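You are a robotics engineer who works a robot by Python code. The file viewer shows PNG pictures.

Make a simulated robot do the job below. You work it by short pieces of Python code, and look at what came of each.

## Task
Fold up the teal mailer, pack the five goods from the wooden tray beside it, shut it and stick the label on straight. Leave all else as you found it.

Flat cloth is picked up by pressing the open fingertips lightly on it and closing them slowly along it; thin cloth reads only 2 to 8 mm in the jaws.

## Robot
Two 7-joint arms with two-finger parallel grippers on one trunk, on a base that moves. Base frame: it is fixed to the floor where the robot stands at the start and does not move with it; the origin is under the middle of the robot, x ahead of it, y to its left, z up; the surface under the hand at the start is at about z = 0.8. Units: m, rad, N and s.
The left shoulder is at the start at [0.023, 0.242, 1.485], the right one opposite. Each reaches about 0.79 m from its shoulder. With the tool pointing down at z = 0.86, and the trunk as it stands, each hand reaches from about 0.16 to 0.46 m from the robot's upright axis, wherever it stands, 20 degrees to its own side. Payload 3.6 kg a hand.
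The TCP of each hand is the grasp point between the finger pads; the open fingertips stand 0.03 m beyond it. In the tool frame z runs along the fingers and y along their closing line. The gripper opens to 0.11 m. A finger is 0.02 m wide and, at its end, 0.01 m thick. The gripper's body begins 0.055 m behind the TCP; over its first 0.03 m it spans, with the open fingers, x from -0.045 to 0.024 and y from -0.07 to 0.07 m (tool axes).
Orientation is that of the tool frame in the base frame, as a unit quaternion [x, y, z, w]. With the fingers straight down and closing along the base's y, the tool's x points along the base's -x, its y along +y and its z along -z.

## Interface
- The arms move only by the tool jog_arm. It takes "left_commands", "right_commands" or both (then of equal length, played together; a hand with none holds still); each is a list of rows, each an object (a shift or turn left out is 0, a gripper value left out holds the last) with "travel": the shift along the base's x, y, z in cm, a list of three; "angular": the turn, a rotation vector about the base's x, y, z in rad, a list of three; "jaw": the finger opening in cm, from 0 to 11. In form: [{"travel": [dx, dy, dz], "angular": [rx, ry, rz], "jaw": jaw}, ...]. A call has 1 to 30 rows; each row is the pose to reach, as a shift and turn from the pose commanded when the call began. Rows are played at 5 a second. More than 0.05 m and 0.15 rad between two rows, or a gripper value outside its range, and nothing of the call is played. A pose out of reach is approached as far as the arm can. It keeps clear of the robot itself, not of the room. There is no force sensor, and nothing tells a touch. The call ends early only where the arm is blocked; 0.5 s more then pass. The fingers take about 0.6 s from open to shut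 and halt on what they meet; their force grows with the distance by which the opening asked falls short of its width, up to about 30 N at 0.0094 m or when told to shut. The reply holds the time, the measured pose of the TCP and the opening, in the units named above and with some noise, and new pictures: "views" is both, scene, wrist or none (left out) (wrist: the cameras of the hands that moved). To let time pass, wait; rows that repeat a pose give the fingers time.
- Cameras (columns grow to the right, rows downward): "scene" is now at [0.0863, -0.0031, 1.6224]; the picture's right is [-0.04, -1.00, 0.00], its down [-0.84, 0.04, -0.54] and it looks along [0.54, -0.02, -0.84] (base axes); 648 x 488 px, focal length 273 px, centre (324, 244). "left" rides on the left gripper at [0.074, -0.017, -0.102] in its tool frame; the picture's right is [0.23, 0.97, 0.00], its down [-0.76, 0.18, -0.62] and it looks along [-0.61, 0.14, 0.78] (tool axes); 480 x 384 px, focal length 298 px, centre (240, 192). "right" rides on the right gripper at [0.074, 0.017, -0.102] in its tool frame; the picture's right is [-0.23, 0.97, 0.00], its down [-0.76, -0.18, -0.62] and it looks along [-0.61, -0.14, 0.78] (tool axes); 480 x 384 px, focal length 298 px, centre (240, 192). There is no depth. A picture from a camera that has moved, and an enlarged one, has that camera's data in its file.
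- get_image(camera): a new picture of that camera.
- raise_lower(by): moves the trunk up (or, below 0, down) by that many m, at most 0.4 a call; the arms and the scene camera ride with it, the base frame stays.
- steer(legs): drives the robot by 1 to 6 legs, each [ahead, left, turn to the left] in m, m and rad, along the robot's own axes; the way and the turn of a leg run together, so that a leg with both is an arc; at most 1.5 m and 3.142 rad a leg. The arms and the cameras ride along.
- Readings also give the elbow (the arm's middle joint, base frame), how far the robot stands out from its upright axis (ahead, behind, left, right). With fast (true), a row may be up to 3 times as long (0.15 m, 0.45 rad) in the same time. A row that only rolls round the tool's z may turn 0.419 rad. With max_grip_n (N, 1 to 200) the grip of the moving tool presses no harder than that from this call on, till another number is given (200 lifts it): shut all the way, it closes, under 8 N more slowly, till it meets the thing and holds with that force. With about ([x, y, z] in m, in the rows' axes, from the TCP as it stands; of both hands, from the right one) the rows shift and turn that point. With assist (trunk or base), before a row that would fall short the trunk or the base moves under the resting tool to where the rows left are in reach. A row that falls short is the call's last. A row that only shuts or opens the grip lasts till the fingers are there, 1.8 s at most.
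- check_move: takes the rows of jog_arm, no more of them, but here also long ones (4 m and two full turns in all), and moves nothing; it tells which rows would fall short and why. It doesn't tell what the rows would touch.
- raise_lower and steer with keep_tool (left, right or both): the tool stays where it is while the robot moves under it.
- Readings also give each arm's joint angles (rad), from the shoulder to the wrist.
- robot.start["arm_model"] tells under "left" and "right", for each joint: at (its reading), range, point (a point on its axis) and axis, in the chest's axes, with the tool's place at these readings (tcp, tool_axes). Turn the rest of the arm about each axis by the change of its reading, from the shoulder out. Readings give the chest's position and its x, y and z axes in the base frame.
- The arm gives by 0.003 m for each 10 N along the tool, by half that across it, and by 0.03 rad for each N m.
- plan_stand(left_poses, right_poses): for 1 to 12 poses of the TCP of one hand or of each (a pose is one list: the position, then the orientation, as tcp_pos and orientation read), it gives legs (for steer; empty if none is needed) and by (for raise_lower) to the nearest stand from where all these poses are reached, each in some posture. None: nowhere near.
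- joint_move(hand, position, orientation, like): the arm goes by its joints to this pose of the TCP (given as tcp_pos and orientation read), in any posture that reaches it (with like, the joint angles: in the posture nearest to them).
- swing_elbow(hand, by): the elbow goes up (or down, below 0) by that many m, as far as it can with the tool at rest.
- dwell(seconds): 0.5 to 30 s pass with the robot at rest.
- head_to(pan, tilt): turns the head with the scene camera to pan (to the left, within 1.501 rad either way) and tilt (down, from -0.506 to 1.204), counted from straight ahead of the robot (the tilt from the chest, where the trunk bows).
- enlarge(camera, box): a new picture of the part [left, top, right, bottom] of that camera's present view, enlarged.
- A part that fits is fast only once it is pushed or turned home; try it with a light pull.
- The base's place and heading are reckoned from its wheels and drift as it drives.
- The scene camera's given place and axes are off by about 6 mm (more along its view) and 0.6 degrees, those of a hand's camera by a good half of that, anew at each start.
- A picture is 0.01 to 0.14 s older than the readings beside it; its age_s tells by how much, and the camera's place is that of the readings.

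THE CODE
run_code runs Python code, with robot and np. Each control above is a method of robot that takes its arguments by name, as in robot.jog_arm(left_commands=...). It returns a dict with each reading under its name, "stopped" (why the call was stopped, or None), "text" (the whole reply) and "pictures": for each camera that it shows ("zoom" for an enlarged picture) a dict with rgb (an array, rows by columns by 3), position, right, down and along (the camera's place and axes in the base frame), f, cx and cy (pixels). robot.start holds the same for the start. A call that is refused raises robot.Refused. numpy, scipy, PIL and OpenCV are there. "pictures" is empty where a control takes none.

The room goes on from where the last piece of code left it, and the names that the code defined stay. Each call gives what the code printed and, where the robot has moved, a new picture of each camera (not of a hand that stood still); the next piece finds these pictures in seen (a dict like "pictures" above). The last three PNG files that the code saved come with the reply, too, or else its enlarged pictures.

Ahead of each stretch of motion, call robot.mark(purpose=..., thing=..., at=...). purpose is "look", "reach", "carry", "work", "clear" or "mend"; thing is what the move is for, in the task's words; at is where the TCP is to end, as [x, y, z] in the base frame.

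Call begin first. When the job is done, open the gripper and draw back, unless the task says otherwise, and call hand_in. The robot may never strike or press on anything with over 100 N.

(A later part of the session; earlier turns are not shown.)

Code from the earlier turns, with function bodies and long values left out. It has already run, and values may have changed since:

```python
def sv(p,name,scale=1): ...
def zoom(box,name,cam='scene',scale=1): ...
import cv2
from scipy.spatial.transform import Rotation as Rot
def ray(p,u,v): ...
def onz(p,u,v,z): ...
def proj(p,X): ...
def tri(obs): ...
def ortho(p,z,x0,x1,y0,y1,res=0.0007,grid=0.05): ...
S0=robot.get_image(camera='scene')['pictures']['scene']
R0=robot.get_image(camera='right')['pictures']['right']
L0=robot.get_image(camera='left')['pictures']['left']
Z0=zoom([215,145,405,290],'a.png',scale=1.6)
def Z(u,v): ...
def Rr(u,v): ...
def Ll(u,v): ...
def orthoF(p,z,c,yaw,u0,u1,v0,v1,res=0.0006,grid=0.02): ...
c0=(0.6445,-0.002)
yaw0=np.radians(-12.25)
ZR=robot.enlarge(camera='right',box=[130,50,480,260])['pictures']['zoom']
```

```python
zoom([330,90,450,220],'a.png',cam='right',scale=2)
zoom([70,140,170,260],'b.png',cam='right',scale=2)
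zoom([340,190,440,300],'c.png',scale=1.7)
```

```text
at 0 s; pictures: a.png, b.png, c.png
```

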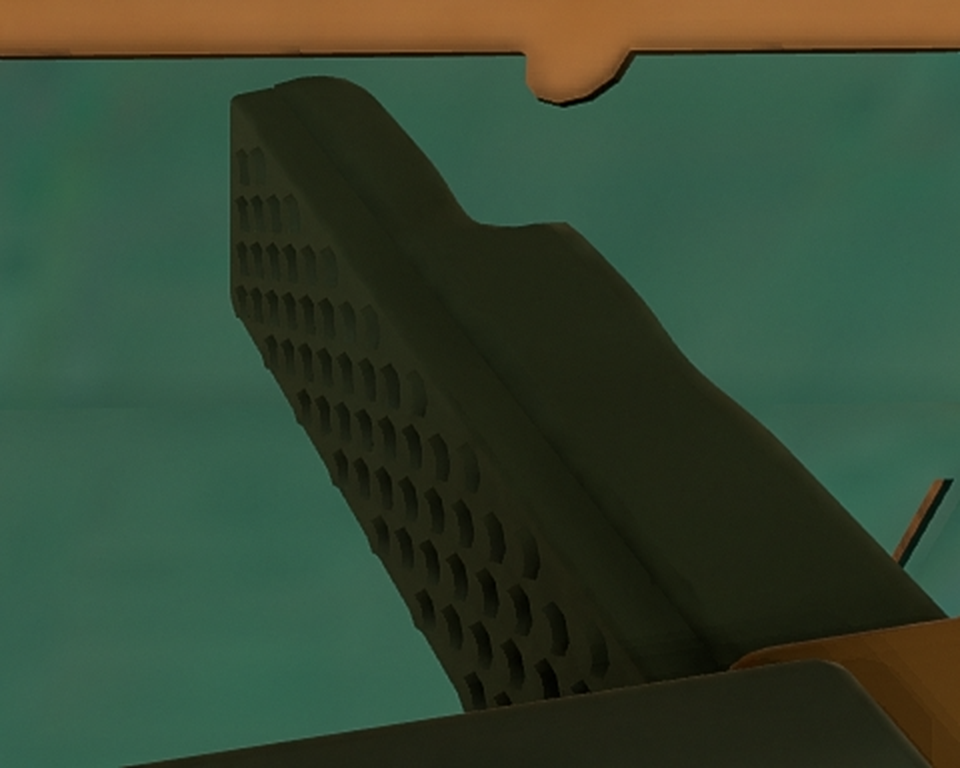

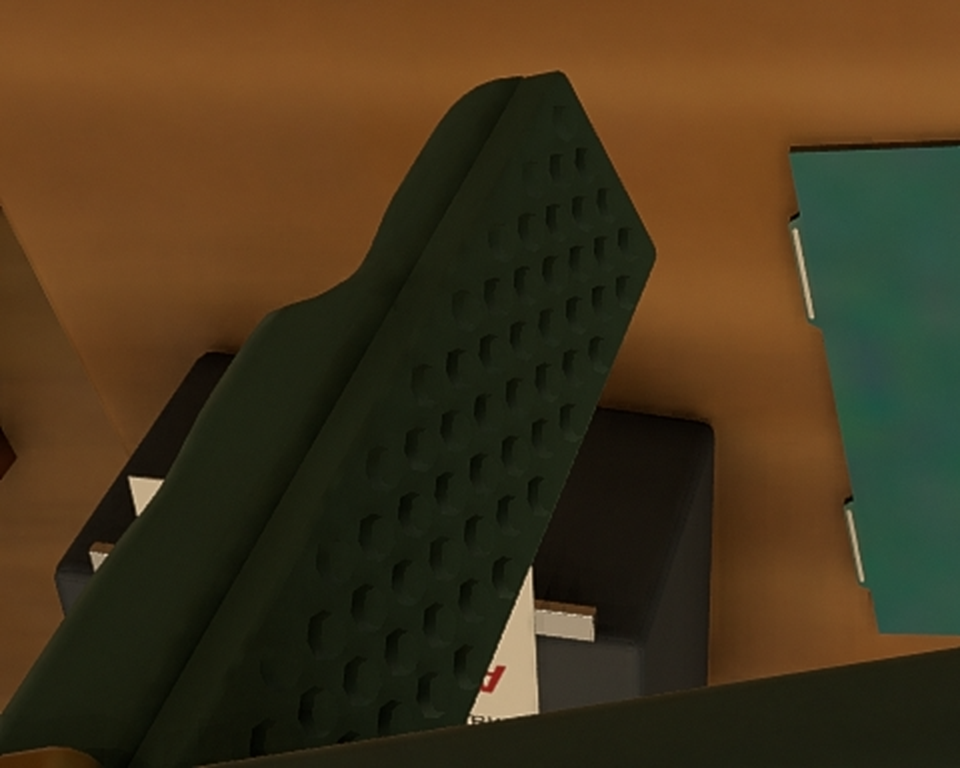

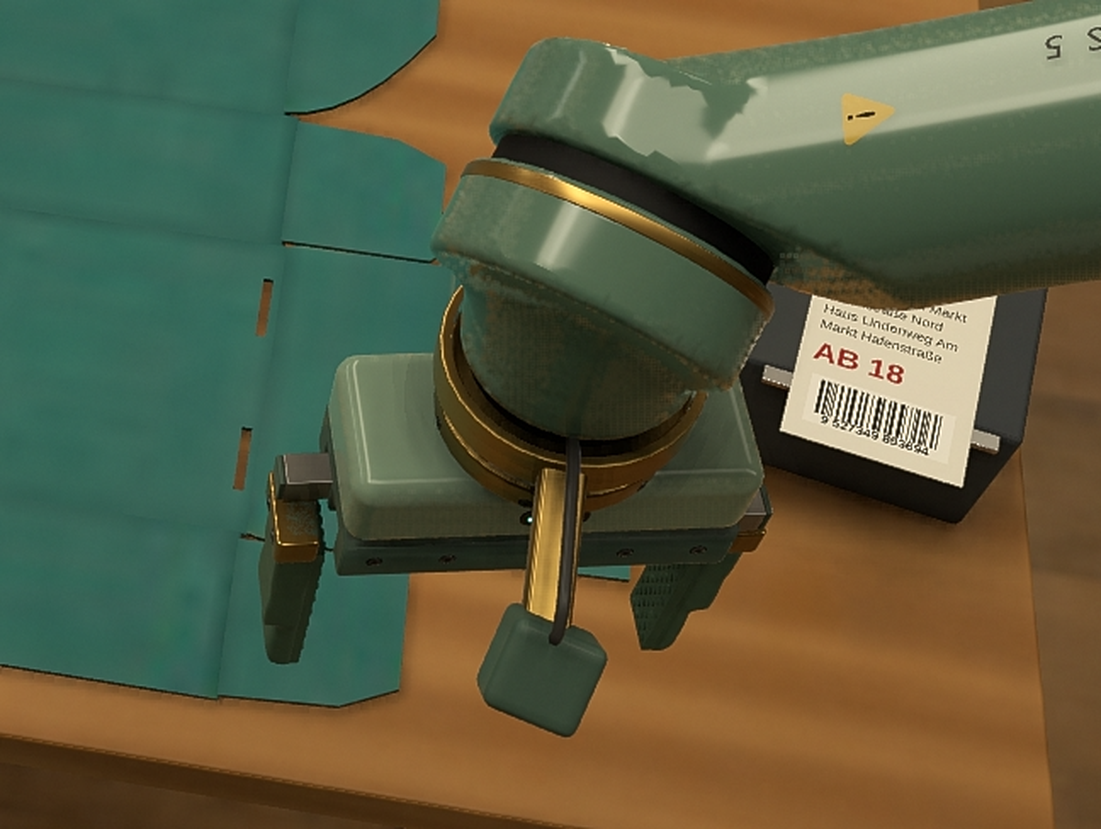

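```python
AM=robot.start['arm_model']
def fk_all(hand,q):
    m=AM[hand]; R=np.eye(3); t=np.zeros(3); pts=[];axs=[]
    for i in range(7):
        a=np.array(m['axis'][i]);a=a/np.linalg.norm(a);p=np.array(m['point'][i])
        pw=R@p+t; aw=R@a; pts.append(pw);axs.append(aw)
        Ri=Rot.from_rotvec(aw*(q[i]-m['at'][i])).as_matrix()
        t=Ri@(t-pw)+pw; R=Ri@R
    return R@np.array(m['tcp'])+t, R@np.array(m['tool_axes']).T, np.array(pts),np.array(axs)
st=robot.start
for h in ('left','right'):
    p,R,pts,axs=fk_all(h,st[h+'_joint angles']); C=np.array(st['chest axes']).T
    print(h,C@p+st['chest position'],st[h+'_tcp_pos'],C@pts[3]+st['chest position'],st[h+'_elbow'])
    print(np.linalg.norm(pts[3]-pts[1]),np.linalg.norm(pts[5]-pts[3]),np.linalg.norm(p-pts[5]))
zoom([100,230,480,420],'a.png',scale=1.7)
print(robot.plan_stand(left_poses=[[0.66,0.06,0.83,0,1,0,0]],right_poses=[[0.52,-0.05,0.83,0,1,0,0],[0.93,-0.2,0.83,0,1,0,0]]))
print(robot.check_move(left_commands=[{'travel':[20,0,-18]}])['text'])
```

```text
left [0.3656 0.1873 1.0225] [0.3649, 0.1884, 1.0212] [0.0791 0.2125 1.1781] [0.0805, 0.2146, 1.1753]
0.3132950219636608 0.28948777551011234 0.19000592096037575
right [ 0.381  -0.155   1.0417] [0.381, -0.1545, 1.0403] [ 0.2902 -0.3766  1.3943] [0.2884, -0.3739, 1.391]
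0.31340103743451014 0.2894439497159419 0.19000515782472835
{'stopped': None, 'text': 'legs: [[0.15, -0.15, 0.0], [0.0, 0.0, 0.524]]\nby: -0.5', 'legs': [[0.15, -0.15, 0.0], [0.0, 0.0, 0.524]], 'by': -0.5, 'pictures': {}}
left hand would fall short: row 1 (row 1: the arm is stretched; short by 0.107 m and 0.0 rad; the last pose is in reach with the trunk moved by -0.25 m; with assist the robot looks for a place from which the rows are in reach)
at 0 s; pictures: scene, a.png
```

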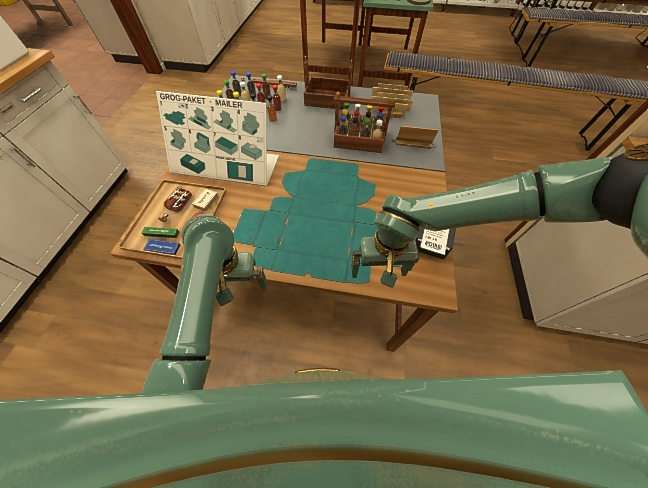

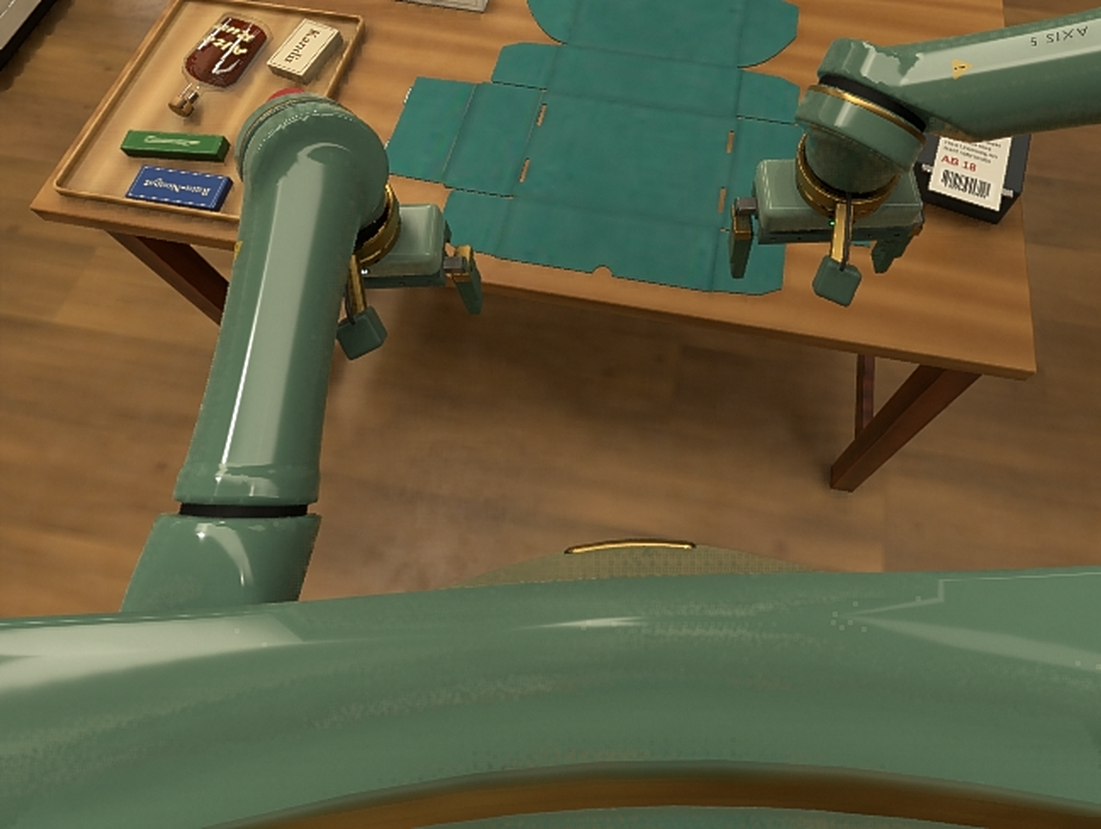

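```python
robot.mark(purpose='reach',thing='teal mailer',at=[0.56,0.05,1.02])
r=robot.raise_lower(by=-0.24,keep_tool='both'); print(r['text'])
```

```text
time: 0.5
left_tcp_pos: [0.365, 0.1884, 1.0212]
left_orientation: [0.0, 1.0, 0.0, 0.0]
left_gripper_width: 0.1099
left_joint angles: [0.098, -0.084, -0.089, 1.693, 0.726, -2.244, 0.883]
left_elbow: [0.0805, 0.2146, 1.1753]
left hand out of reach, approached as far as the arm can: row 1
right_tcp_pos: [0.381, -0.1545, 1.0404]
right_orientation: [0.0, 1.0, 0.0, 0.0]
right_gripper_width: 0.1099
right_joint angles: [1.299, 0.529, -2.042, 1.663, -2.244, 1.18, -2.168]
right_elbow: [0.2884, -0.3739, 1.391]
trunk travel left (down, up): [-0.596, 0.167]
robot x, y, heading: [-0.0009, 0.0035, 0.003]
stands out: [0.44, 0.27, 0.299, 0.452]
chest position: [0.0025, -0.0005, 1.4848]
chest axes: [[1.0, 0.0, -0.0076], [0.0, 1.0, 0.0], [0.0076, 0.0, 1.0]]
head pan, tilt: [-0.042, 1.005]
at 1 s; pictures: scene
```

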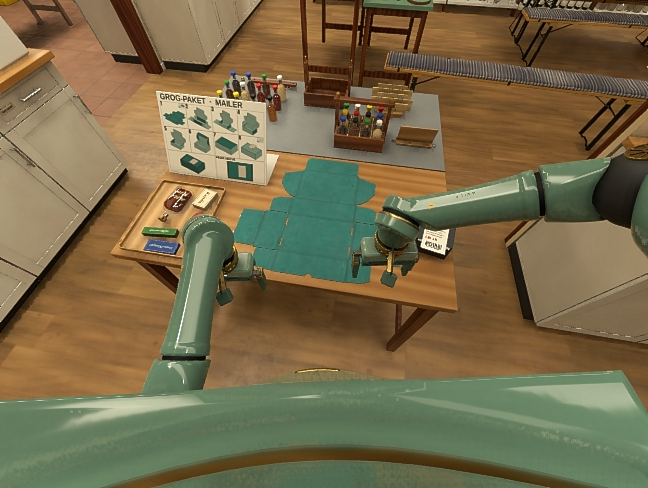

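```python
def nrm(v): v=np.array(v,float); return v/np.linalg.norm(v)
def axes(z,x=None,y=None):
    z=nrm(z)
    if x is not None:
        x=nrm(np.array(x,float)-z*np.dot(x,z)); y=np.cross(z,x)
    else:
        y=nrm(np.array(y,float)-z*np.dot(y,z)); x=np.cross(y,z)
    return np.column_stack([x,y,z])
def rv(a,deg): return Rot.from_rotvec(nrm(a)*np.radians(deg)).as_matrix()
LIM=np.array(AM['left']['range'])
_A={h:[nrm(a) for a in AM[h]['axis']] for h in AM};_P={h:[np.array(a) for a in AM[h]['point']] for h in AM}
def _rod(a,t):
    K=np.array([[0,-a[2],a[1]],[a[2],0,-a[0]],[-a[1],a[0],0]]); return np.eye(3)+np.sin(t)*K+(1-np.cos(t))*K@K
def fk_all(hand,q):
    m=AM[hand]; R=np.eye(3); t=np.zeros(3); pts=[];axs=[]
    for i in range(7):
        pw=R@_P[hand][i]+t; aw=R@_A[hand][i]; pts.append(pw);axs.append(aw)
        Ri=_rod(aw,q[i]-m['at'][i]); t=Ri@(t-pw)+pw; R=Ri@R
    return R@np.array(m['tcp'])+t, R@np.array(m['tool_axes']).T, np.array(pts),np.array(axs)
def ik(hand,p,R,q0,it=80,center=0.0):
    # p,R in chest frame
    q=np.array(q0,float)
    for k in range(it):
        pc,Rc,pts,axs=fk_all(hand,q)
        e=np.r_[p-pc,0.3*Rot.from_matrix(R@Rc.T).as_rotvec()]
        J=np.vstack([np.cross(axs,pc-pts).T,0.3*axs.T])
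        free=np.ones(7)
        for _ in range(2):
            Jf=J*free; Ji=Jf.T@np.linalg.inv(Jf@Jf.T+1e-4*np.eye(6)); dq=Ji@e
            if center and k<it-15:
                s=(q-LIM.mean(1))/(np.diff(LIM)[:,0]/2); g=-center*s**7
                dq+= (np.diag(free)-Ji@Jf)@g
            bad=((q+dq<LIM[:,0])&(dq<0)|(q+dq>LIM[:,1])&(dq>0))&(np.minimum(q-LIM[:,0],LIM[:,1]-q)<1e-3)
            if not bad.any(): break
            free[bad]=0
        m=np.abs(dq).max()
        if m>0.3: dq*=0.3/m
        q=np.clip(q+dq,LIM[:,0],LIM[:,1])
        if np.linalg.norm(e)<2e-4 and (not center or k>it-15): break
    return q,np.linalg.norm(e)
def marg(q): return np.minimum(q-LIM[:,0],LIM[:,1]-q).min()
def ik_all(hand,p,R,chest,n=30,seed=0):
    rng=np.random.default_rng(seed);out=[]
    for i in range(n):
        q0=rng.uniform(LIM[:,0],LIM[:,1]); q0[:4]=[rng.uniform(0,1.5),rng.uniform(0,1),rng.uniform(-2,0),1.5]
        q,e=ik(hand,np.array(p)-chest,R,q0,center=0.5)
        if e<1e-3 and all(np.abs(q[4:]-o[4:]).max()>0.7 for o in out): out.append(q)
    return out
ch=np.array([0,0,1.245])
s=np.sqrt(.5)
tests={'L hold45':('left',[0.45,0.02,0.825],axes([0,-s,-s],x=[0,-1,1])),
'L down camL':('left',[0.42,0.08,0.83],axes([0,0,-1],x=[0,1,0])),
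'L down camback':('left',[0.42,0.2,0.83],axes([0,0,-1],x=[-1,0,0])),
'L down camfwd':('left',[0.42,0.2,0.83],axes([0,0,-1],x=[1,0,0])),
'R front0':('right',[0.31,-0.05,0.83],axes([0,0,-1],x=[0,-1,0])),
'R front1':('right',[0.38,-0.05,0.89],axes([0.3,0,-1],x=[0,-1,0])),
'R down camback':('right',[0.42,-0.25,0.83],axes([0,0,-1],x=[-1,0,0])),
'R ear':('right',[0.56,-0.15,0.83],axes([0.3,0,-1],x=[-1,0,0])),
'R behind':('right',[0.5,-0.11,0.88],axes([-0.2,0.8,-0.55],x=[0,0,1])),
}
for k,(h,p,R) in tests.items():
    print(k)
    for q in ik_all(h,p,R,ch,n=16): print('   ',q.round(2),'marg %.2f'%marg(q),'elbow',(fk_all(h,q)[2][3]+ch).round(2))
```

```text
L hold45
    [ 0.63  0.3  -0.91  1.23  1.71 -1.24  2.34] marg 0.66 elbow [0.21 0.31 1.01]
    [ 1.47  0.17 -2.55  1.23 -2.53 -0.5   1.06] marg 0.02 elbow [0.33 0.28 1.19]
    [ 0.84  0.4  -1.32  1.23 -1.71  0.94 -1.38] marg 0.81 elbow [0.25 0.34 1.05]
    [ 0.42 -0.4   0.32  1.23  2.76  2.03 -2.36] marg 0.00 elbow [0.16 0.13 0.99]
L down camL
    [ 0.36 -0.16 -0.34  1.46  2.25  2.35  1.06] marg 0.24 elbow [0.15 0.18 0.97]
    [ 0.96  0.35 -1.43  1.46  1.54 -1.72  0.06] marg 0.75 elbow [0.27 0.32 1.07]
    [ 1.23  0.34 -1.82  1.46 -2.28  1.41  2.39] marg 0.59 elbow [0.3  0.32 1.14]
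L down camback
    [ 0.3  -0.17  0.04  1.59  2.05  2.41  2.18] marg 0.24 elbow [0.14 0.19 0.96]
    [ 0.88  0.65 -1.31  1.59  1.54 -1.68  1.43] marg 0.92 elbow [0.23 0.41 1.08]
    [ 1.35  0.62 -2.    1.59 -2.12  1.2  -2.39] marg 0.56 elbow [0.28 0.4  1.18]
L down camfwd
    [ 0.3  -0.1  -0.03  1.59  2.12  2.42 -0.9 ] marg 0.30 elbow [0.14 0.21 0.96]
    [ 0.96  0.66 -1.43  1.59  1.56 -1.6  -1.71] marg 0.92 elbow [0.24 0.41 1.1 ]
    [ 1.28  0.64 -1.89  1.59 -2.21  1.29  0.7 ] marg 0.66 elbow [0.27 0.41 1.16]
R front0
    [ 0.11 -0.08 -0.57  1.82  2.11  2.55  1.12] marg 0.31 elbow [ 0.08 -0.2   0.94]
    [ 0.91  0.38 -1.57  1.82  1.48 -1.8   0.46] marg 0.69 elbow [ 0.26 -0.33  1.06]
    [ 1.7  -0.06 -2.55  1.82 -1.88  0.68 -3.  ] marg 0.00 elbow [ 0.33 -0.21  1.26]
    [ 1.1   0.37 -1.79  1.82 -2.58  1.59  2.67] marg 0.28 elbow [ 0.28 -0.33  1.1 ]
R front1
    [ 0.21 -0.1  -0.56  1.88  2.11  2.38  1.2 ] marg 0.30 elbow [ 0.11 -0.19  0.95]
    [ 1.06  0.39 -1.58  1.88  1.34 -1.82  0.52] marg 0.63 elbow [ 0.28 -0.33  1.1 ]
    [ 1.84 -0.01 -2.49  1.88 -2.21  0.84 -2.83] marg 0.07 elbow [ 0.33 -0.22  1.31]
    [ 1.28  0.37 -1.82  1.88 -2.73  1.61  2.76] marg 0.13 elbow [ 0.31 -0.33  1.15]
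R down camback
    [ 0.31 -0.15  0.18  1.6   2.02  2.4   2.03] marg 0.25 elbow [ 0.14 -0.2   0.96]
    [ 0.84  0.76 -1.25  1.6   1.55 -1.66  1.31] marg 0.91 elbow [ 0.21 -0.44  1.09]
    [ 1.35  0.73 -2.01  1.6  -2.1   1.18 -2.5 ] marg 0.50 elbow [ 0.26 -0.43  1.18]
R ear
    [ 0.62 -0.31  0.21  1.06  2.3   1.62  2.63] marg 0.09 elbow [ 0.22 -0.15  1.02]
    [ 0.93  0.3  -1.17  1.06  1.16 -1.42  1.14] marg 0.70 elbow [ 0.27 -0.31  1.07]
    [ 1.33  0.3  -2.    1.06 -2.08  0.98 -2.43] marg 0.57 elbow [ 0.31 -0.31  1.16]
R behind
    [ 0.78  0.19 -0.42  0.74  2.04 -1.95  2.05] marg 0.59 elbow [ 0.26 -0.29  1.05]
    [ 1.36  0.29 -2.37  0.74 -2.61 -1.36  1.36] marg 0.19 elbow [ 0.31 -0.31  1.16]
    [ 0.98  0.37 -1.21  0.74 -1.48  1.57 -2.25] marg 0.70 elbow [ 0.28 -0.33  1.09]
    [ 0.81 -0.16  0.57  0.74  2.58  2.43 -2.9 ] marg 0.10 elbow [ 0.26 -0.21  1.05]
at 1 s; pictures: none, as the robot has not moved
```

```python
robot.mark(purpose='reach',thing='teal mailer',at=[0.56,0.05,1.02])
r=robot.swing_elbow(hand='left',by=0.15); print(r['text'])
r=robot.raise_lower(by=-0.24,keep_tool='both'); print(r['text'])
```

```text
time: 2.8
left_tcp_pos: [0.3649, 0.1884, 1.0214]
left_orientation: [-0.001, 1.0, 0.0, 0.0]
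left_gripper_width: 0.1099
left_joint angles: [0.918, 0.688, -1.578, 1.703, 1.407, -1.466, 1.545]
left_elbow: [0.228, 0.4185, 1.3208]
right_tcp_pos: [0.3807, -0.1542, 1.0406]
right_orientation: [0.0, 1.0, 0.0, 0.0]
right_gripper_width: 0.1099
right_joint angles: [1.306, 0.531, -2.042, 1.672, -2.243, 1.185, -2.166]
right_elbow: [0.2918, -0.3782, 1.3926]
trunk travel left (down, up): [-0.596, 0.167]
robot x, y, heading: [-0.0009, 0.0035, 0.003]
stands out: [0.44, 0.27, 0.482, 0.452]
chest position: [0.004, 0.0009, 1.4824]
chest axes: [[1.0, 0.0001, -0.0079], [-0.0001, 1.0, -0.0001], [0.0079, 0.0001, 1.0]]
head pan, tilt: [-0.042, 1.005]
time: 7.0
left_tcp_pos: [0.3675, 0.1882, 1.0224]
left_orientation: [0.0, 1.0, 0.0, 0.0]
left_gripper_width: 0.1099
left_joint angles: [1.524, 0.878, -1.508, 2.238, 2.093, -1.937, 1.984]
left_elbow: [0.2732, 0.4633, 1.2115]
right_tcp_pos: [0.3809, -0.1552, 1.042]
right_orientation: [0.0, 1.0, 0.0, 0.0]
right_gripper_width: 0.1099
right_joint angles: [1.895, 0.726, -1.861, 2.155, -1.995, 1.63, -2.232]
right_elbow: [0.3046, -0.4268, 1.2897]
trunk travel left (down, up): [-0.356, 0.407]
robot x, y, heading: [-0.0009, 0.0035, 0.003]
stands out: [0.441, 0.27, 0.527, 0.497]
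chest position: [0.0373, 0.0, 1.2434]
chest axes: [[0.9948, 0.0, -0.1014], [0.0, 1.0, 0.0], [0.1014, 0.0, 0.9948]]
head pan, tilt: [-0.042, 1.005]
at 7 s; pictures: scene
```

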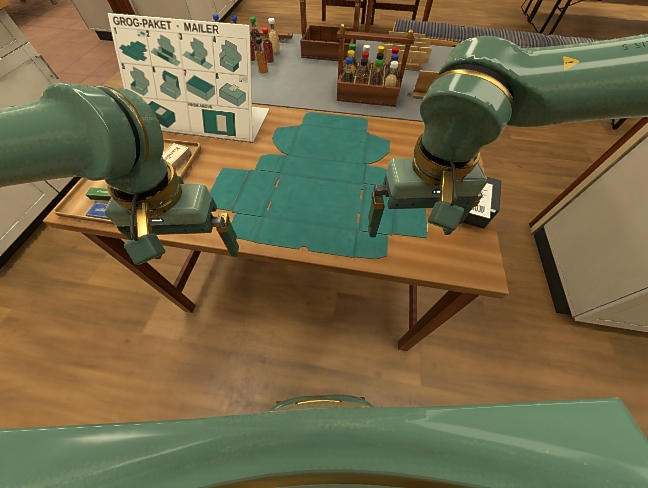

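```python
def info(p): print({k:v for k,v in p.items() if k!='rgb'})
S1=seen['scene'];info(S1)
for z in (1.2,0.8,0.5,0.25): print(onz(S1,322,394,z),onz(S1,322,408,z))
zoom([240,370,400,440],'b.png',scale=1.3)
Z1=zoom([200,100,440,275],'a.png',scale=1.7)
sv(orthoF(Z1,0.80,c0,yaw0,-0.22,0.46,-0.33,0.35),'c.png')
```

```text
{'position': array([ 0.1299, -0.003 ,  1.3798]), 'right': array([-0.0424, -0.9991,  0.    ]), 'down': array([-0.8436,  0.0358, -0.5358]), 'along': array([ 0.5353, -0.0228, -0.8443]), 'f': 273.2, 'cx': 324.0, 'cy': 244.0, 'age_s': 0.037}
[ 0.1413 -0.0023  1.2   ] [ 0.1344 -0.0021  1.2   ]
[ 0.1668 -0.0009  0.8   ] [ 0.1444 -0.      0.8   ]
[0.1859 0.0002 0.5   ] [0.1519 0.0015 0.5   ]
[0.2018 0.0011 0.25  ] [0.1582 0.0028 0.25  ]
at 7 s; pictures: b.png, a.png, c.png
```

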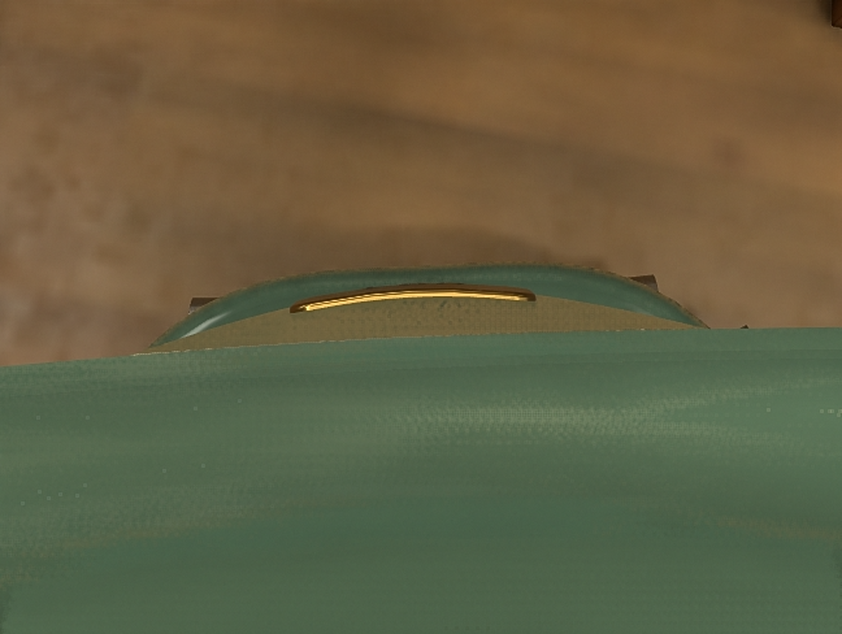

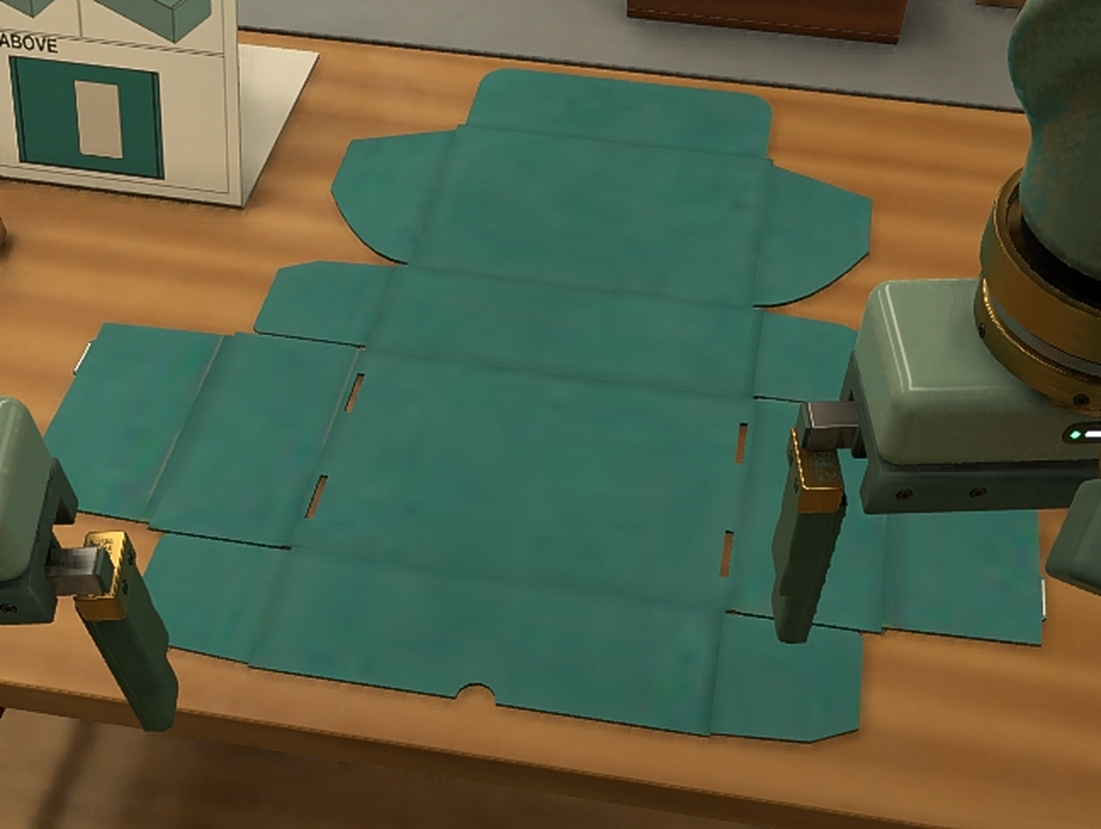

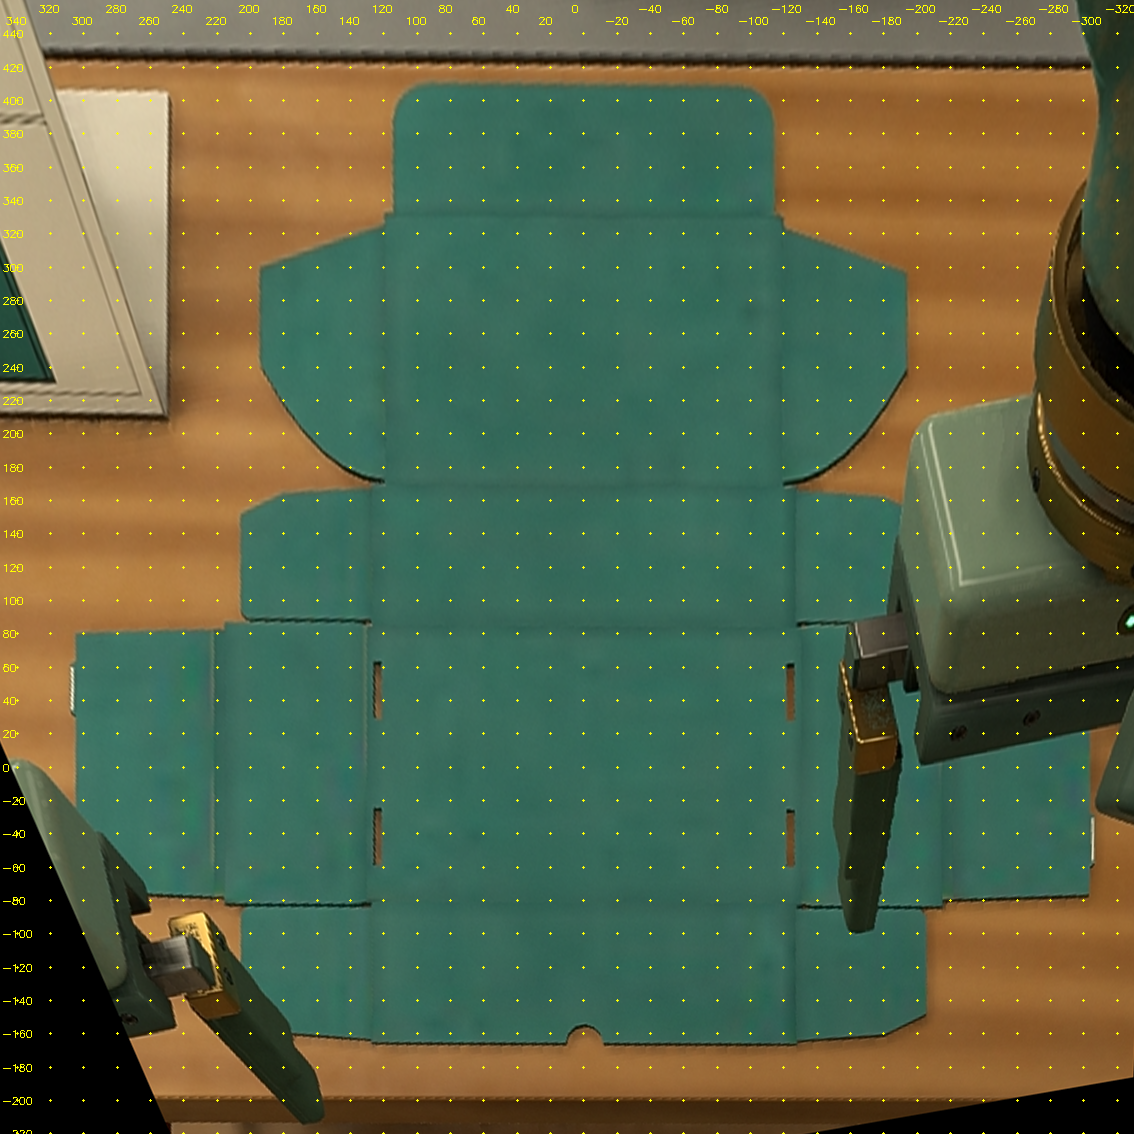

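```python
robot.mark(purpose='reach',thing='teal mailer',at=[0.63,0.19,1.02])
r=robot.steer(legs=[[0.218,0.108,-0.217]]); print(r['text']); LAST=r
```

```text
time: 10.3
left_tcp_pos: [0.6283, 0.1882, 1.022]
left_orientation: [0.11, 0.994, 0.0, 0.0]
left_gripper_width: 0.1099
left_joint angles: [1.522, 0.878, -1.508, 2.236, 2.093, -1.937, 1.984]
left_elbow: [0.6007, 0.4751, 1.2107]
right_tcp_pos: [0.5677, -0.1497, 1.0426]
right_orientation: [0.111, 0.994, 0.0, 0.0]
right_gripper_width: 0.1099
right_joint angles: [1.894, 0.726, -1.861, 2.154, -1.995, 1.628, -2.232]
right_elbow: [0.4298, -0.3997, 1.29]
trunk travel left (down, up): [-0.357, 0.406]
robot x, y, heading: [0.2321, 0.0854, -0.222]
stands out: [0.44, 0.308, 0.526, 0.497]
chest position: [0.2639, 0.0759, 1.2449]
chest axes: [[0.9706, -0.2185, -0.1009], [0.2196, 0.9756, 0.0], [0.0985, -0.0222, 0.9949]]
head pan, tilt: [-0.042, 1.005]
at 10 s; pictures: scene, right, left
```

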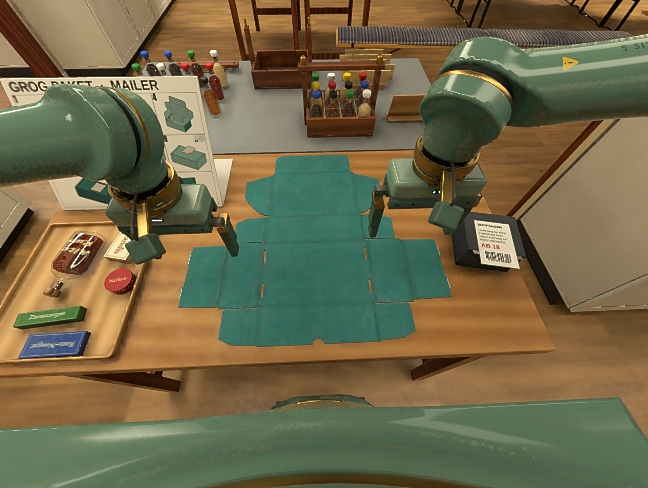

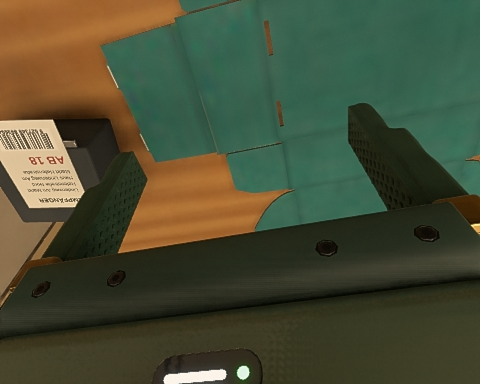

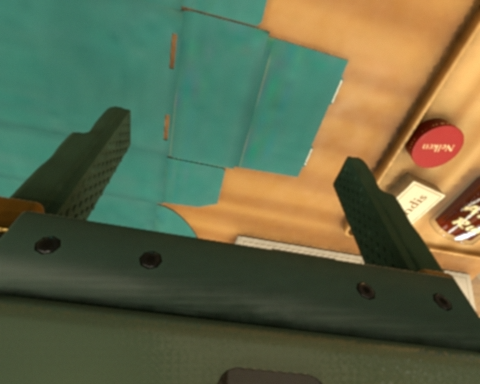

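```python
def enl(cam,box): return robot.enlarge(camera=cam,box=box)['pictures']['zoom']
S2=seen['scene']
Z2=enl('scene',[170,145,465,360]);Z2a=enl('scene',[170,225,330,350]);Z2b=enl('scene',[305,225,465,350])
R2=enl('right',[90,0,400,240]);L2=enl('left',[90,0,400,240])
sv(orthoF(Z2,0.80,c0,yaw0,-0.22,0.46,-0.33,0.35),'a.png')
sv(orthoF(R2,0.80,c0,yaw0,-0.12,0.3,-0.33,0.1),'b.png')
sv(orthoF(L2,0.80,c0,yaw0,-0.12,0.3,-0.05,0.4),'c.png')
```

```text
at 10 s; pictures: a.png, b.png, c.png
```

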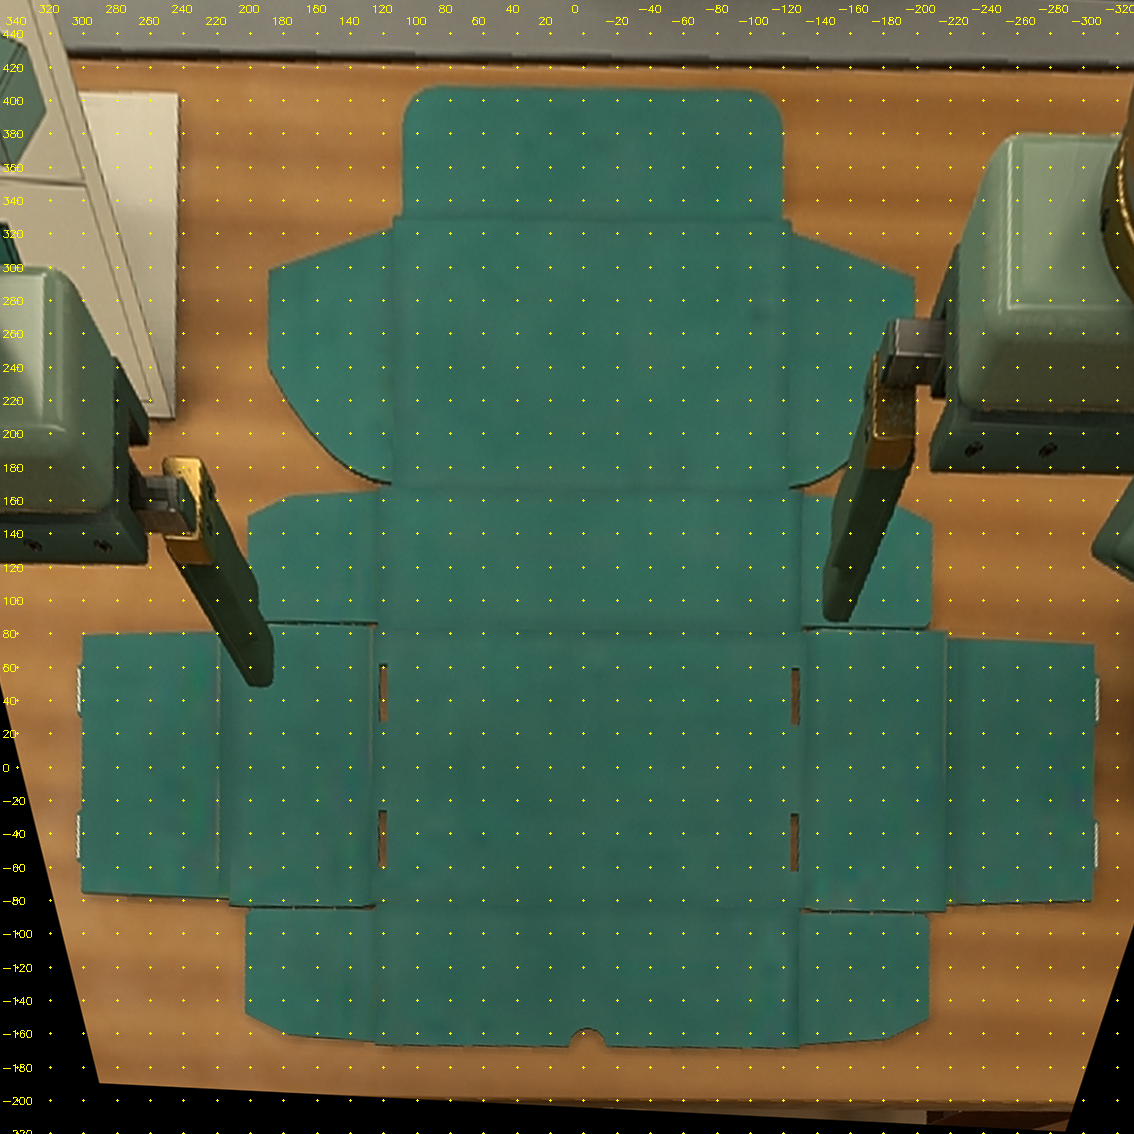

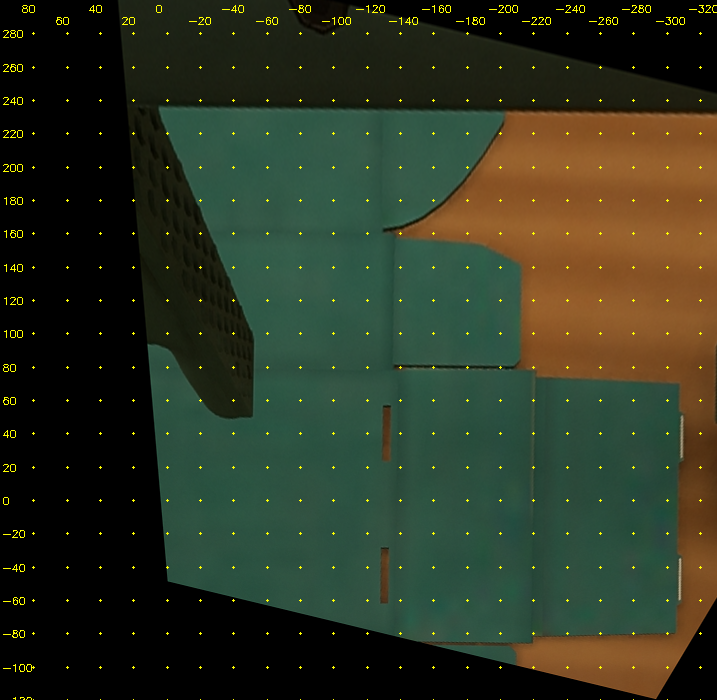

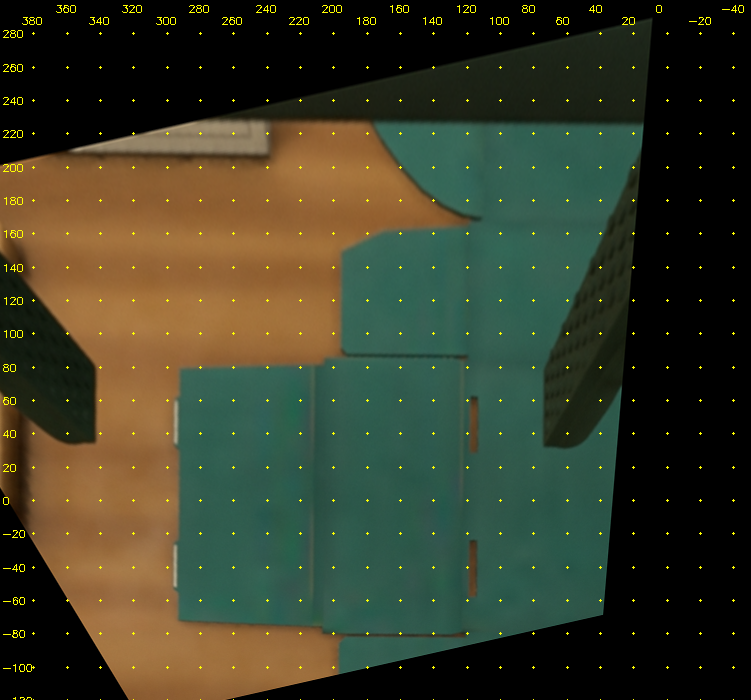

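```python
from scipy.optimize import least_squares
def patch(p,z,c,yaw,u,v,h,res=0.0004):
    im=orthoF(p,z,c,yaw,u-h,u+h,v-h,v+h,res=res,grid=0).astype(np.float32)
    w=(im[...,0]-im[...,1])/(im.sum(-1)+30); return w,im
F=[(-43.7,123.5),(43.7,123.5),(-77.8,303.8),(77.8,303.8),(152,198),(-152,198),(296,194),(328,119),(168,130),(-84,210)]
feats=[(i,sg,F[i][0]/1e3,sg*F[i][1]/1e3) for i in range(len(F)) for sg in (1,-1)]+[(len(F),1,-0.160,0.0)]
def b2w(c,yaw,u,v,z): return np.array([c[0]+np.cos(yaw)*u-np.sin(yaw)*v,c[1]+np.sin(yaw)*u+np.cos(yaw)*v,z])
c2=b2w(c0,yaw0,-0.0005,-0.003,0)[:2];yaw2=yaw0-np.radians(0.4)
# symmetric template: from the view with that side clear, mirrored for the other side
def templ(i,sg,u,v):
    src=Z2
    w,im=patch(src,0.8,c2,yaw2,u,abs(v),0.022)
    if i==4: w,im=patch(Z1,0.8,b2w(c0,yaw0,0.002,0,0),yaw0,u,abs(v),0.022)
    return w if sg>0 else w[:,::-1].copy()
views={'Z0':(Z0,'s',0),'Z1':(Z1,'s',0),'ZR':(ZR,'r',0),'L0':(L0,'l',0),'Z2':(Z2,'s',1),'R2':(R2,'r',1),'L2':(L2,'l',1)}
OBS=[]
for name,(p,cam,ep) in views.items():
    got=[]
    for i,sg,u,v in feats:
        T=templ(i,sg,u,v); w,im=patch(p,0.8,c2,yaw2,u,v,0.036)
        m=cv2.matchTemplate(w,T,cv2.TM_CCOEFF_NORMED); _,mx,_,loc=cv2.minMaxLoc(m)
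        sub=im[loc[1]:loc[1]+T.shape[0],loc[0]:loc[0]+T.shape[1]]
        if mx>0.9 and (sub.sum(-1)<110).mean()<0.06:
            du=-(loc[1]-35)*0.0004;dv=-(loc[0]-35)*0.0004
            px=proj(p,b2w(c2,yaw2,u+du,v+dv,0.8)); OBS.append((name,i,sg,px)); got.append((i,sg,round(du*1e3,1),round(dv*1e3,1),round(mx,2)))
    print(name,got)
zoom([90,90,170,160],'a.png',cam='left',scale=2);zoom([315,140,395,210],'b.png',cam='left',scale=2)
```

```text
Z0 [(0, 1, 0.0, 3.2, 0.99), (1, 1, -0.8, 3.6, 0.99), (1, -1, 0.4, 4.0, 0.96), (3, 1, -1.2, 3.2, 1.0), (4, 1, -1.2, 3.6, 1.0), (4, -1, 0.0, 6.8, 0.95), (5, -1, 1.6, 2.8, 1.0), (6, 1, -2.0, 5.2, 1.0), (6, -1, -1.6, 6.8, 1.0), (7, 1, -2.0, 6.0, 1.0), (7, -1, -1.6, 6.0, 1.0), (8, 1, -0.8, 4.8, 1.0), (8, -1, -0.4, 4.8, 0.99), (9, 1, -0.4, 2.8, 1.0), (10, 1, 0.8, 2.8, 1.0)]
Z1 [(0, 1, 0.8, 2.8, 0.99), (0, -1, 2.0, 1.6, 0.97), (1, 1, 1.2, 3.6, 0.98), (1, -1, 1.6, 2.4, 0.96), (2, -1, 2.4, 3.2, 0.95), (3, 1, 1.2, 4.0, 1.0), (4, 1, 1.2, 4.0, 1.0), (5, -1, 2.0, 1.2, 1.0), (6, 1, 1.6, 5.2, 1.0), (6, -1, 1.2, 4.8, 1.0), (7, 1, 1.2, 5.6, 1.0), (7, -1, 1.2, 4.4, 1.0), (8, 1, 1.2, 4.4, 0.99), (8, -1, 1.6, 2.4, 0.98), (9, 1, 1.2, 2.8, 0.97), (9, -1, 2.4, 1.6, 0.98), (10, 1, 1.6, 1.6, 1.0)]
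ZR [(0, -1, -0.8, -4.8, 0.96), (2, -1, 0.0, 1.2, 0.95), (5, -1, 2.0, -2.4, 1.0), (9, -1, 0.4, -2.4, 0.99), (10, 1, 2.4, -7.2, 1.0)]
L0 [(0, 1, 0.8, -1.6, 0.93), (2, 1, -0.4, -5.6, 0.92), (5, 1, 2.0, -4.4, 0.99), (9, 1, 1.2, -4.0, 0.99)]
Z2 [(0, 1, 0.0, 0.0, 1.0), (0, -1, -0.4, -0.4, 0.97), (1, 1, 0.0, 0.0, 1.0), (1, -1, -0.8, -0.4, 0.96), (2, -1, -0.8, 0.8, 0.96), (3, 1, 0.0, 0.0, 1.0), (3, -1, -1.6, 1.2, 1.0), (4, 1, 0.4, -1.6, 0.97), (5, 1, 0.0, 0.0, 1.0), (5, -1, -0.4, -0.4, 1.0), (6, 1, 0.0, 0.0, 1.0), (6, -1, -1.2, 1.6, 0.93), (7, 1, 0.0, 0.0, 1.0), (7, -1, -1.6, -0.4, 1.0), (8, 1, 0.0, 0.0, 1.0), (8, -1, -1.2, 1.2, 0.95), (9, 1, 0.0, 0.0, 1.0), (9, -1, -0.4, -0.4, 0.99), (10, 1, 0.0, 0.0, 1.0)]
R2 [(0, -1, 0.4, -4.8, 0.97), (1, -1, -2.4, -5.6, 0.97), (3, -1, -4.8, 0.4, 0.99), (4, -1, -6.4, -2.8, 1.0), (8, -1, -6.4, -6.4, 0.99)]
L2 [(0, 1, 2.8, -4.0, 0.99), (1, 1, 1.2, -4.0, 0.99), (2, 1, 3.2, -8.0, 0.96), (3, 1, 0.0, -8.4, 1.0), (4, 1, -1.6, -6.4, 1.0), (8, 1, -1.2, -4.0, 0.99), (9, 1, 3.6, -6.0, 0.99)]
at 10 s; pictures: a.png, b.png
```

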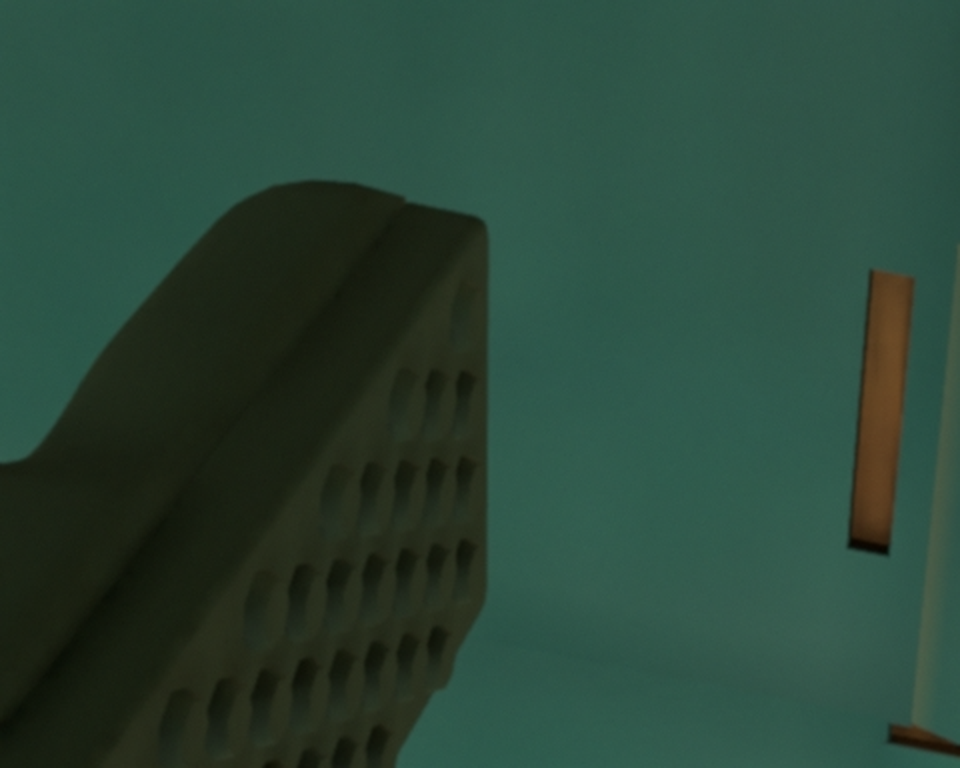

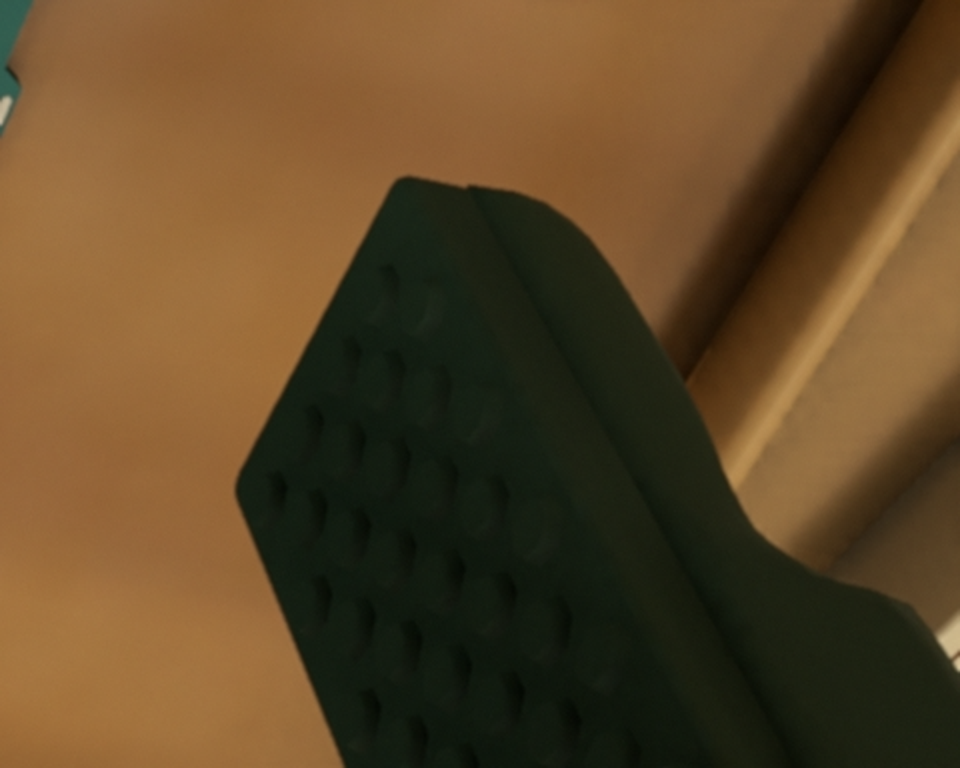

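```python
def fixcam(p,e):
    B=np.column_stack([p['right'],p['down'],p['along']]); U,_,Vt=np.linalg.svd(B); B=U@Vt
    B2=B@Rot.from_rotvec(e[3:]).as_matrix(); q=dict(p); q['position']=np.array(p['position'])+B@e[:3]
    q['right'],q['down'],q['along']=B2.T; return q
def pose(r,h): return np.array(r[h+'_tcp_pos']),Rot.from_quat(r[h+'_orientation']).as_matrix()
FO=[]
pr,Rr_=pose(robot.start,'right');pl,Rl_=pose(robot.start,'left')
for t,px in (((.01,.055,.03),(347.85,106.4)),((-.01,.055,.03),(348.0,142.3)),((.01,-.055,.03),(132.97,150.7)),((-.01,-.055,.03),(147.8,179.5))): FO.append((R0,'r',pr+Rr_@t,np.array(px)))
for t,px in (((.01,-.055,.03),(130.73,109.87)),((-.01,-.055,.03),(130.73,144.96)),((.01,.055,.03),(347.62,155.86)),((-.01,.055,.03),(332.49,184.39))): FO.append((L0,'l',pl+Rl_@t,np.array(px)))
SO=[]
nF=len(F)+1
def unpack(x): return {'s':x[0:6],'r':x[6:12],'l':x[12:18]},x[18],x[19:22],x[22:25],x[25:25+2*nF].reshape(-1,2)
F0=np.array([(a/1e3,b/1e3) for a,b in F]+[(-0.16,0)])
def resid(x,zfix=None):
    E,z,P0,P1,FF=unpack(x);r=[]
    cams={n:fixcam(v[0],E[v[1]]) for n,v in views.items()}
    for name,i,sg,px in OBS:
        P=(P0,P1)[views[name][2]];X=b2w(P[:2],P[2],FF[i,0],sg*FF[i,1],z);p=cams[name]
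        r+=list((proj(p,X)-px)/p['f']*np.linalg.norm(X-p['position'])/0.0006)
    for p,c,X,px in FO: r+=list((proj(fixcam(p,E[c]),X)-px)/1.0)
    for p,c,X,px in SO: r+=list((proj(fixcam(p,E[c]),X)-px)/p['f']*0.45/0.0008)
    r+=list(E['s']/np.array([.004,.004,.006,.007,.007,.007]))
    for c in 'rl': r+=list(E[c]/np.array([.002,.002,.003,.004,.004,.004]))
    r+=list((FF-F0).ravel()/0.02); r+=[(FF[0,0]+FF[1,0])/1e-4,(FF[2,0]+FF[3,0])/1e-3]
    r+=list((P1-P0)/np.array([.006,.006,.01]))
    if zfix is not None: r.append((z-zfix)/0.0003)
    return np.array(r)
x0=np.r_[np.zeros(18),0.8,c0,yaw0,c2,yaw2,F0.ravel()]
sol=least_squares(resid,x0);E,zt,P0,P1,FF=unpack(sol.x)
cov=np.linalg.inv(sol.jac.T@sol.jac)
print(E,zt,np.sqrt(cov[18,18]),P0,P1,np.degrees(P1[2]),np.sqrt(np.diag(cov)[22:25]));print(FF*1e3,np.sqrt(np.mean(sol.fun**2)))
ZA=enl('scene',[205,205,265,265]);ZB=enl('scene',[350,190,410,245])
for p,h,sg,nm in ((ZA,'left',-1,'a.png'),(ZB,'right',1,'b.png')):
    P,R=pose(LAST,h);im=cv2.resize(p['rgb'],None,fx=2,fy=2,interpolation=cv2.INTER_CUBIC)
    im=np.clip(im*1.8,0,255).astype(np.uint8)
    for t in [(a,sg*b,.03) for a in (.01,-.01) for b in (.055,.065)]:
        q=proj(fixcam(p,E['s']),P+R@t)*2; cv2.drawMarker(im,(int(q[0]),int(q[1])),(255,0,0),0,9,1); print(h,t,q)
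    sv(im,nm)
```

```text
{'s': array([ 0.0008,  0.0006,  0.0091, -0.0015,  0.0056, -0.0017]), 'r': array([-0.0001,  0.0006, -0.0042, -0.0012,  0.004 , -0.0045]), 'l': array([-0.0003, -0.0021, -0.0025,  0.0015, -0.0025,  0.0005])} 0.798930967376619 0.0010530443787489774 [ 0.6418 -0.0077 -0.215 ] [ 0.6414 -0.0095 -0.2214] -12.684005026290434 [0.0006 0.0006 0.0018]
[[ -42.9799  122.2554]
 [  42.9835  122.2054]
 [ -76.7601  299.3549]
 [  76.4126  299.1617]
 [ 149.5641  194.4138]
 [-149.8622  195.5969]
 [ 291.4024  191.0062]
 [ 322.8425  117.7089]
 [ 165.4773  128.5783]
 [ -82.6105  207.4599]
 [-157.6203    0.5034]] 0.4724342970654082
left (0.01, -0.055, 0.03) [572.888  839.6183]
left (0.01, -0.065, 0.03) [675.6995 835.9224]
left (-0.01, -0.055, 0.03) [600.388  666.6489]
left (-0.01, -0.065, 0.03) [700.7233 663.1528]
right (0.01, 0.055, 0.03) [581.5322 828.5887]
right (0.01, 0.065, 0.03) [470.2    832.2318]
right (-0.01, 0.055, 0.03) [549.8218 647.216 ]
right (-0.01, 0.065, 0.03) [441.1523 650.6579]
at 10 s; pictures: a.png, b.png
```

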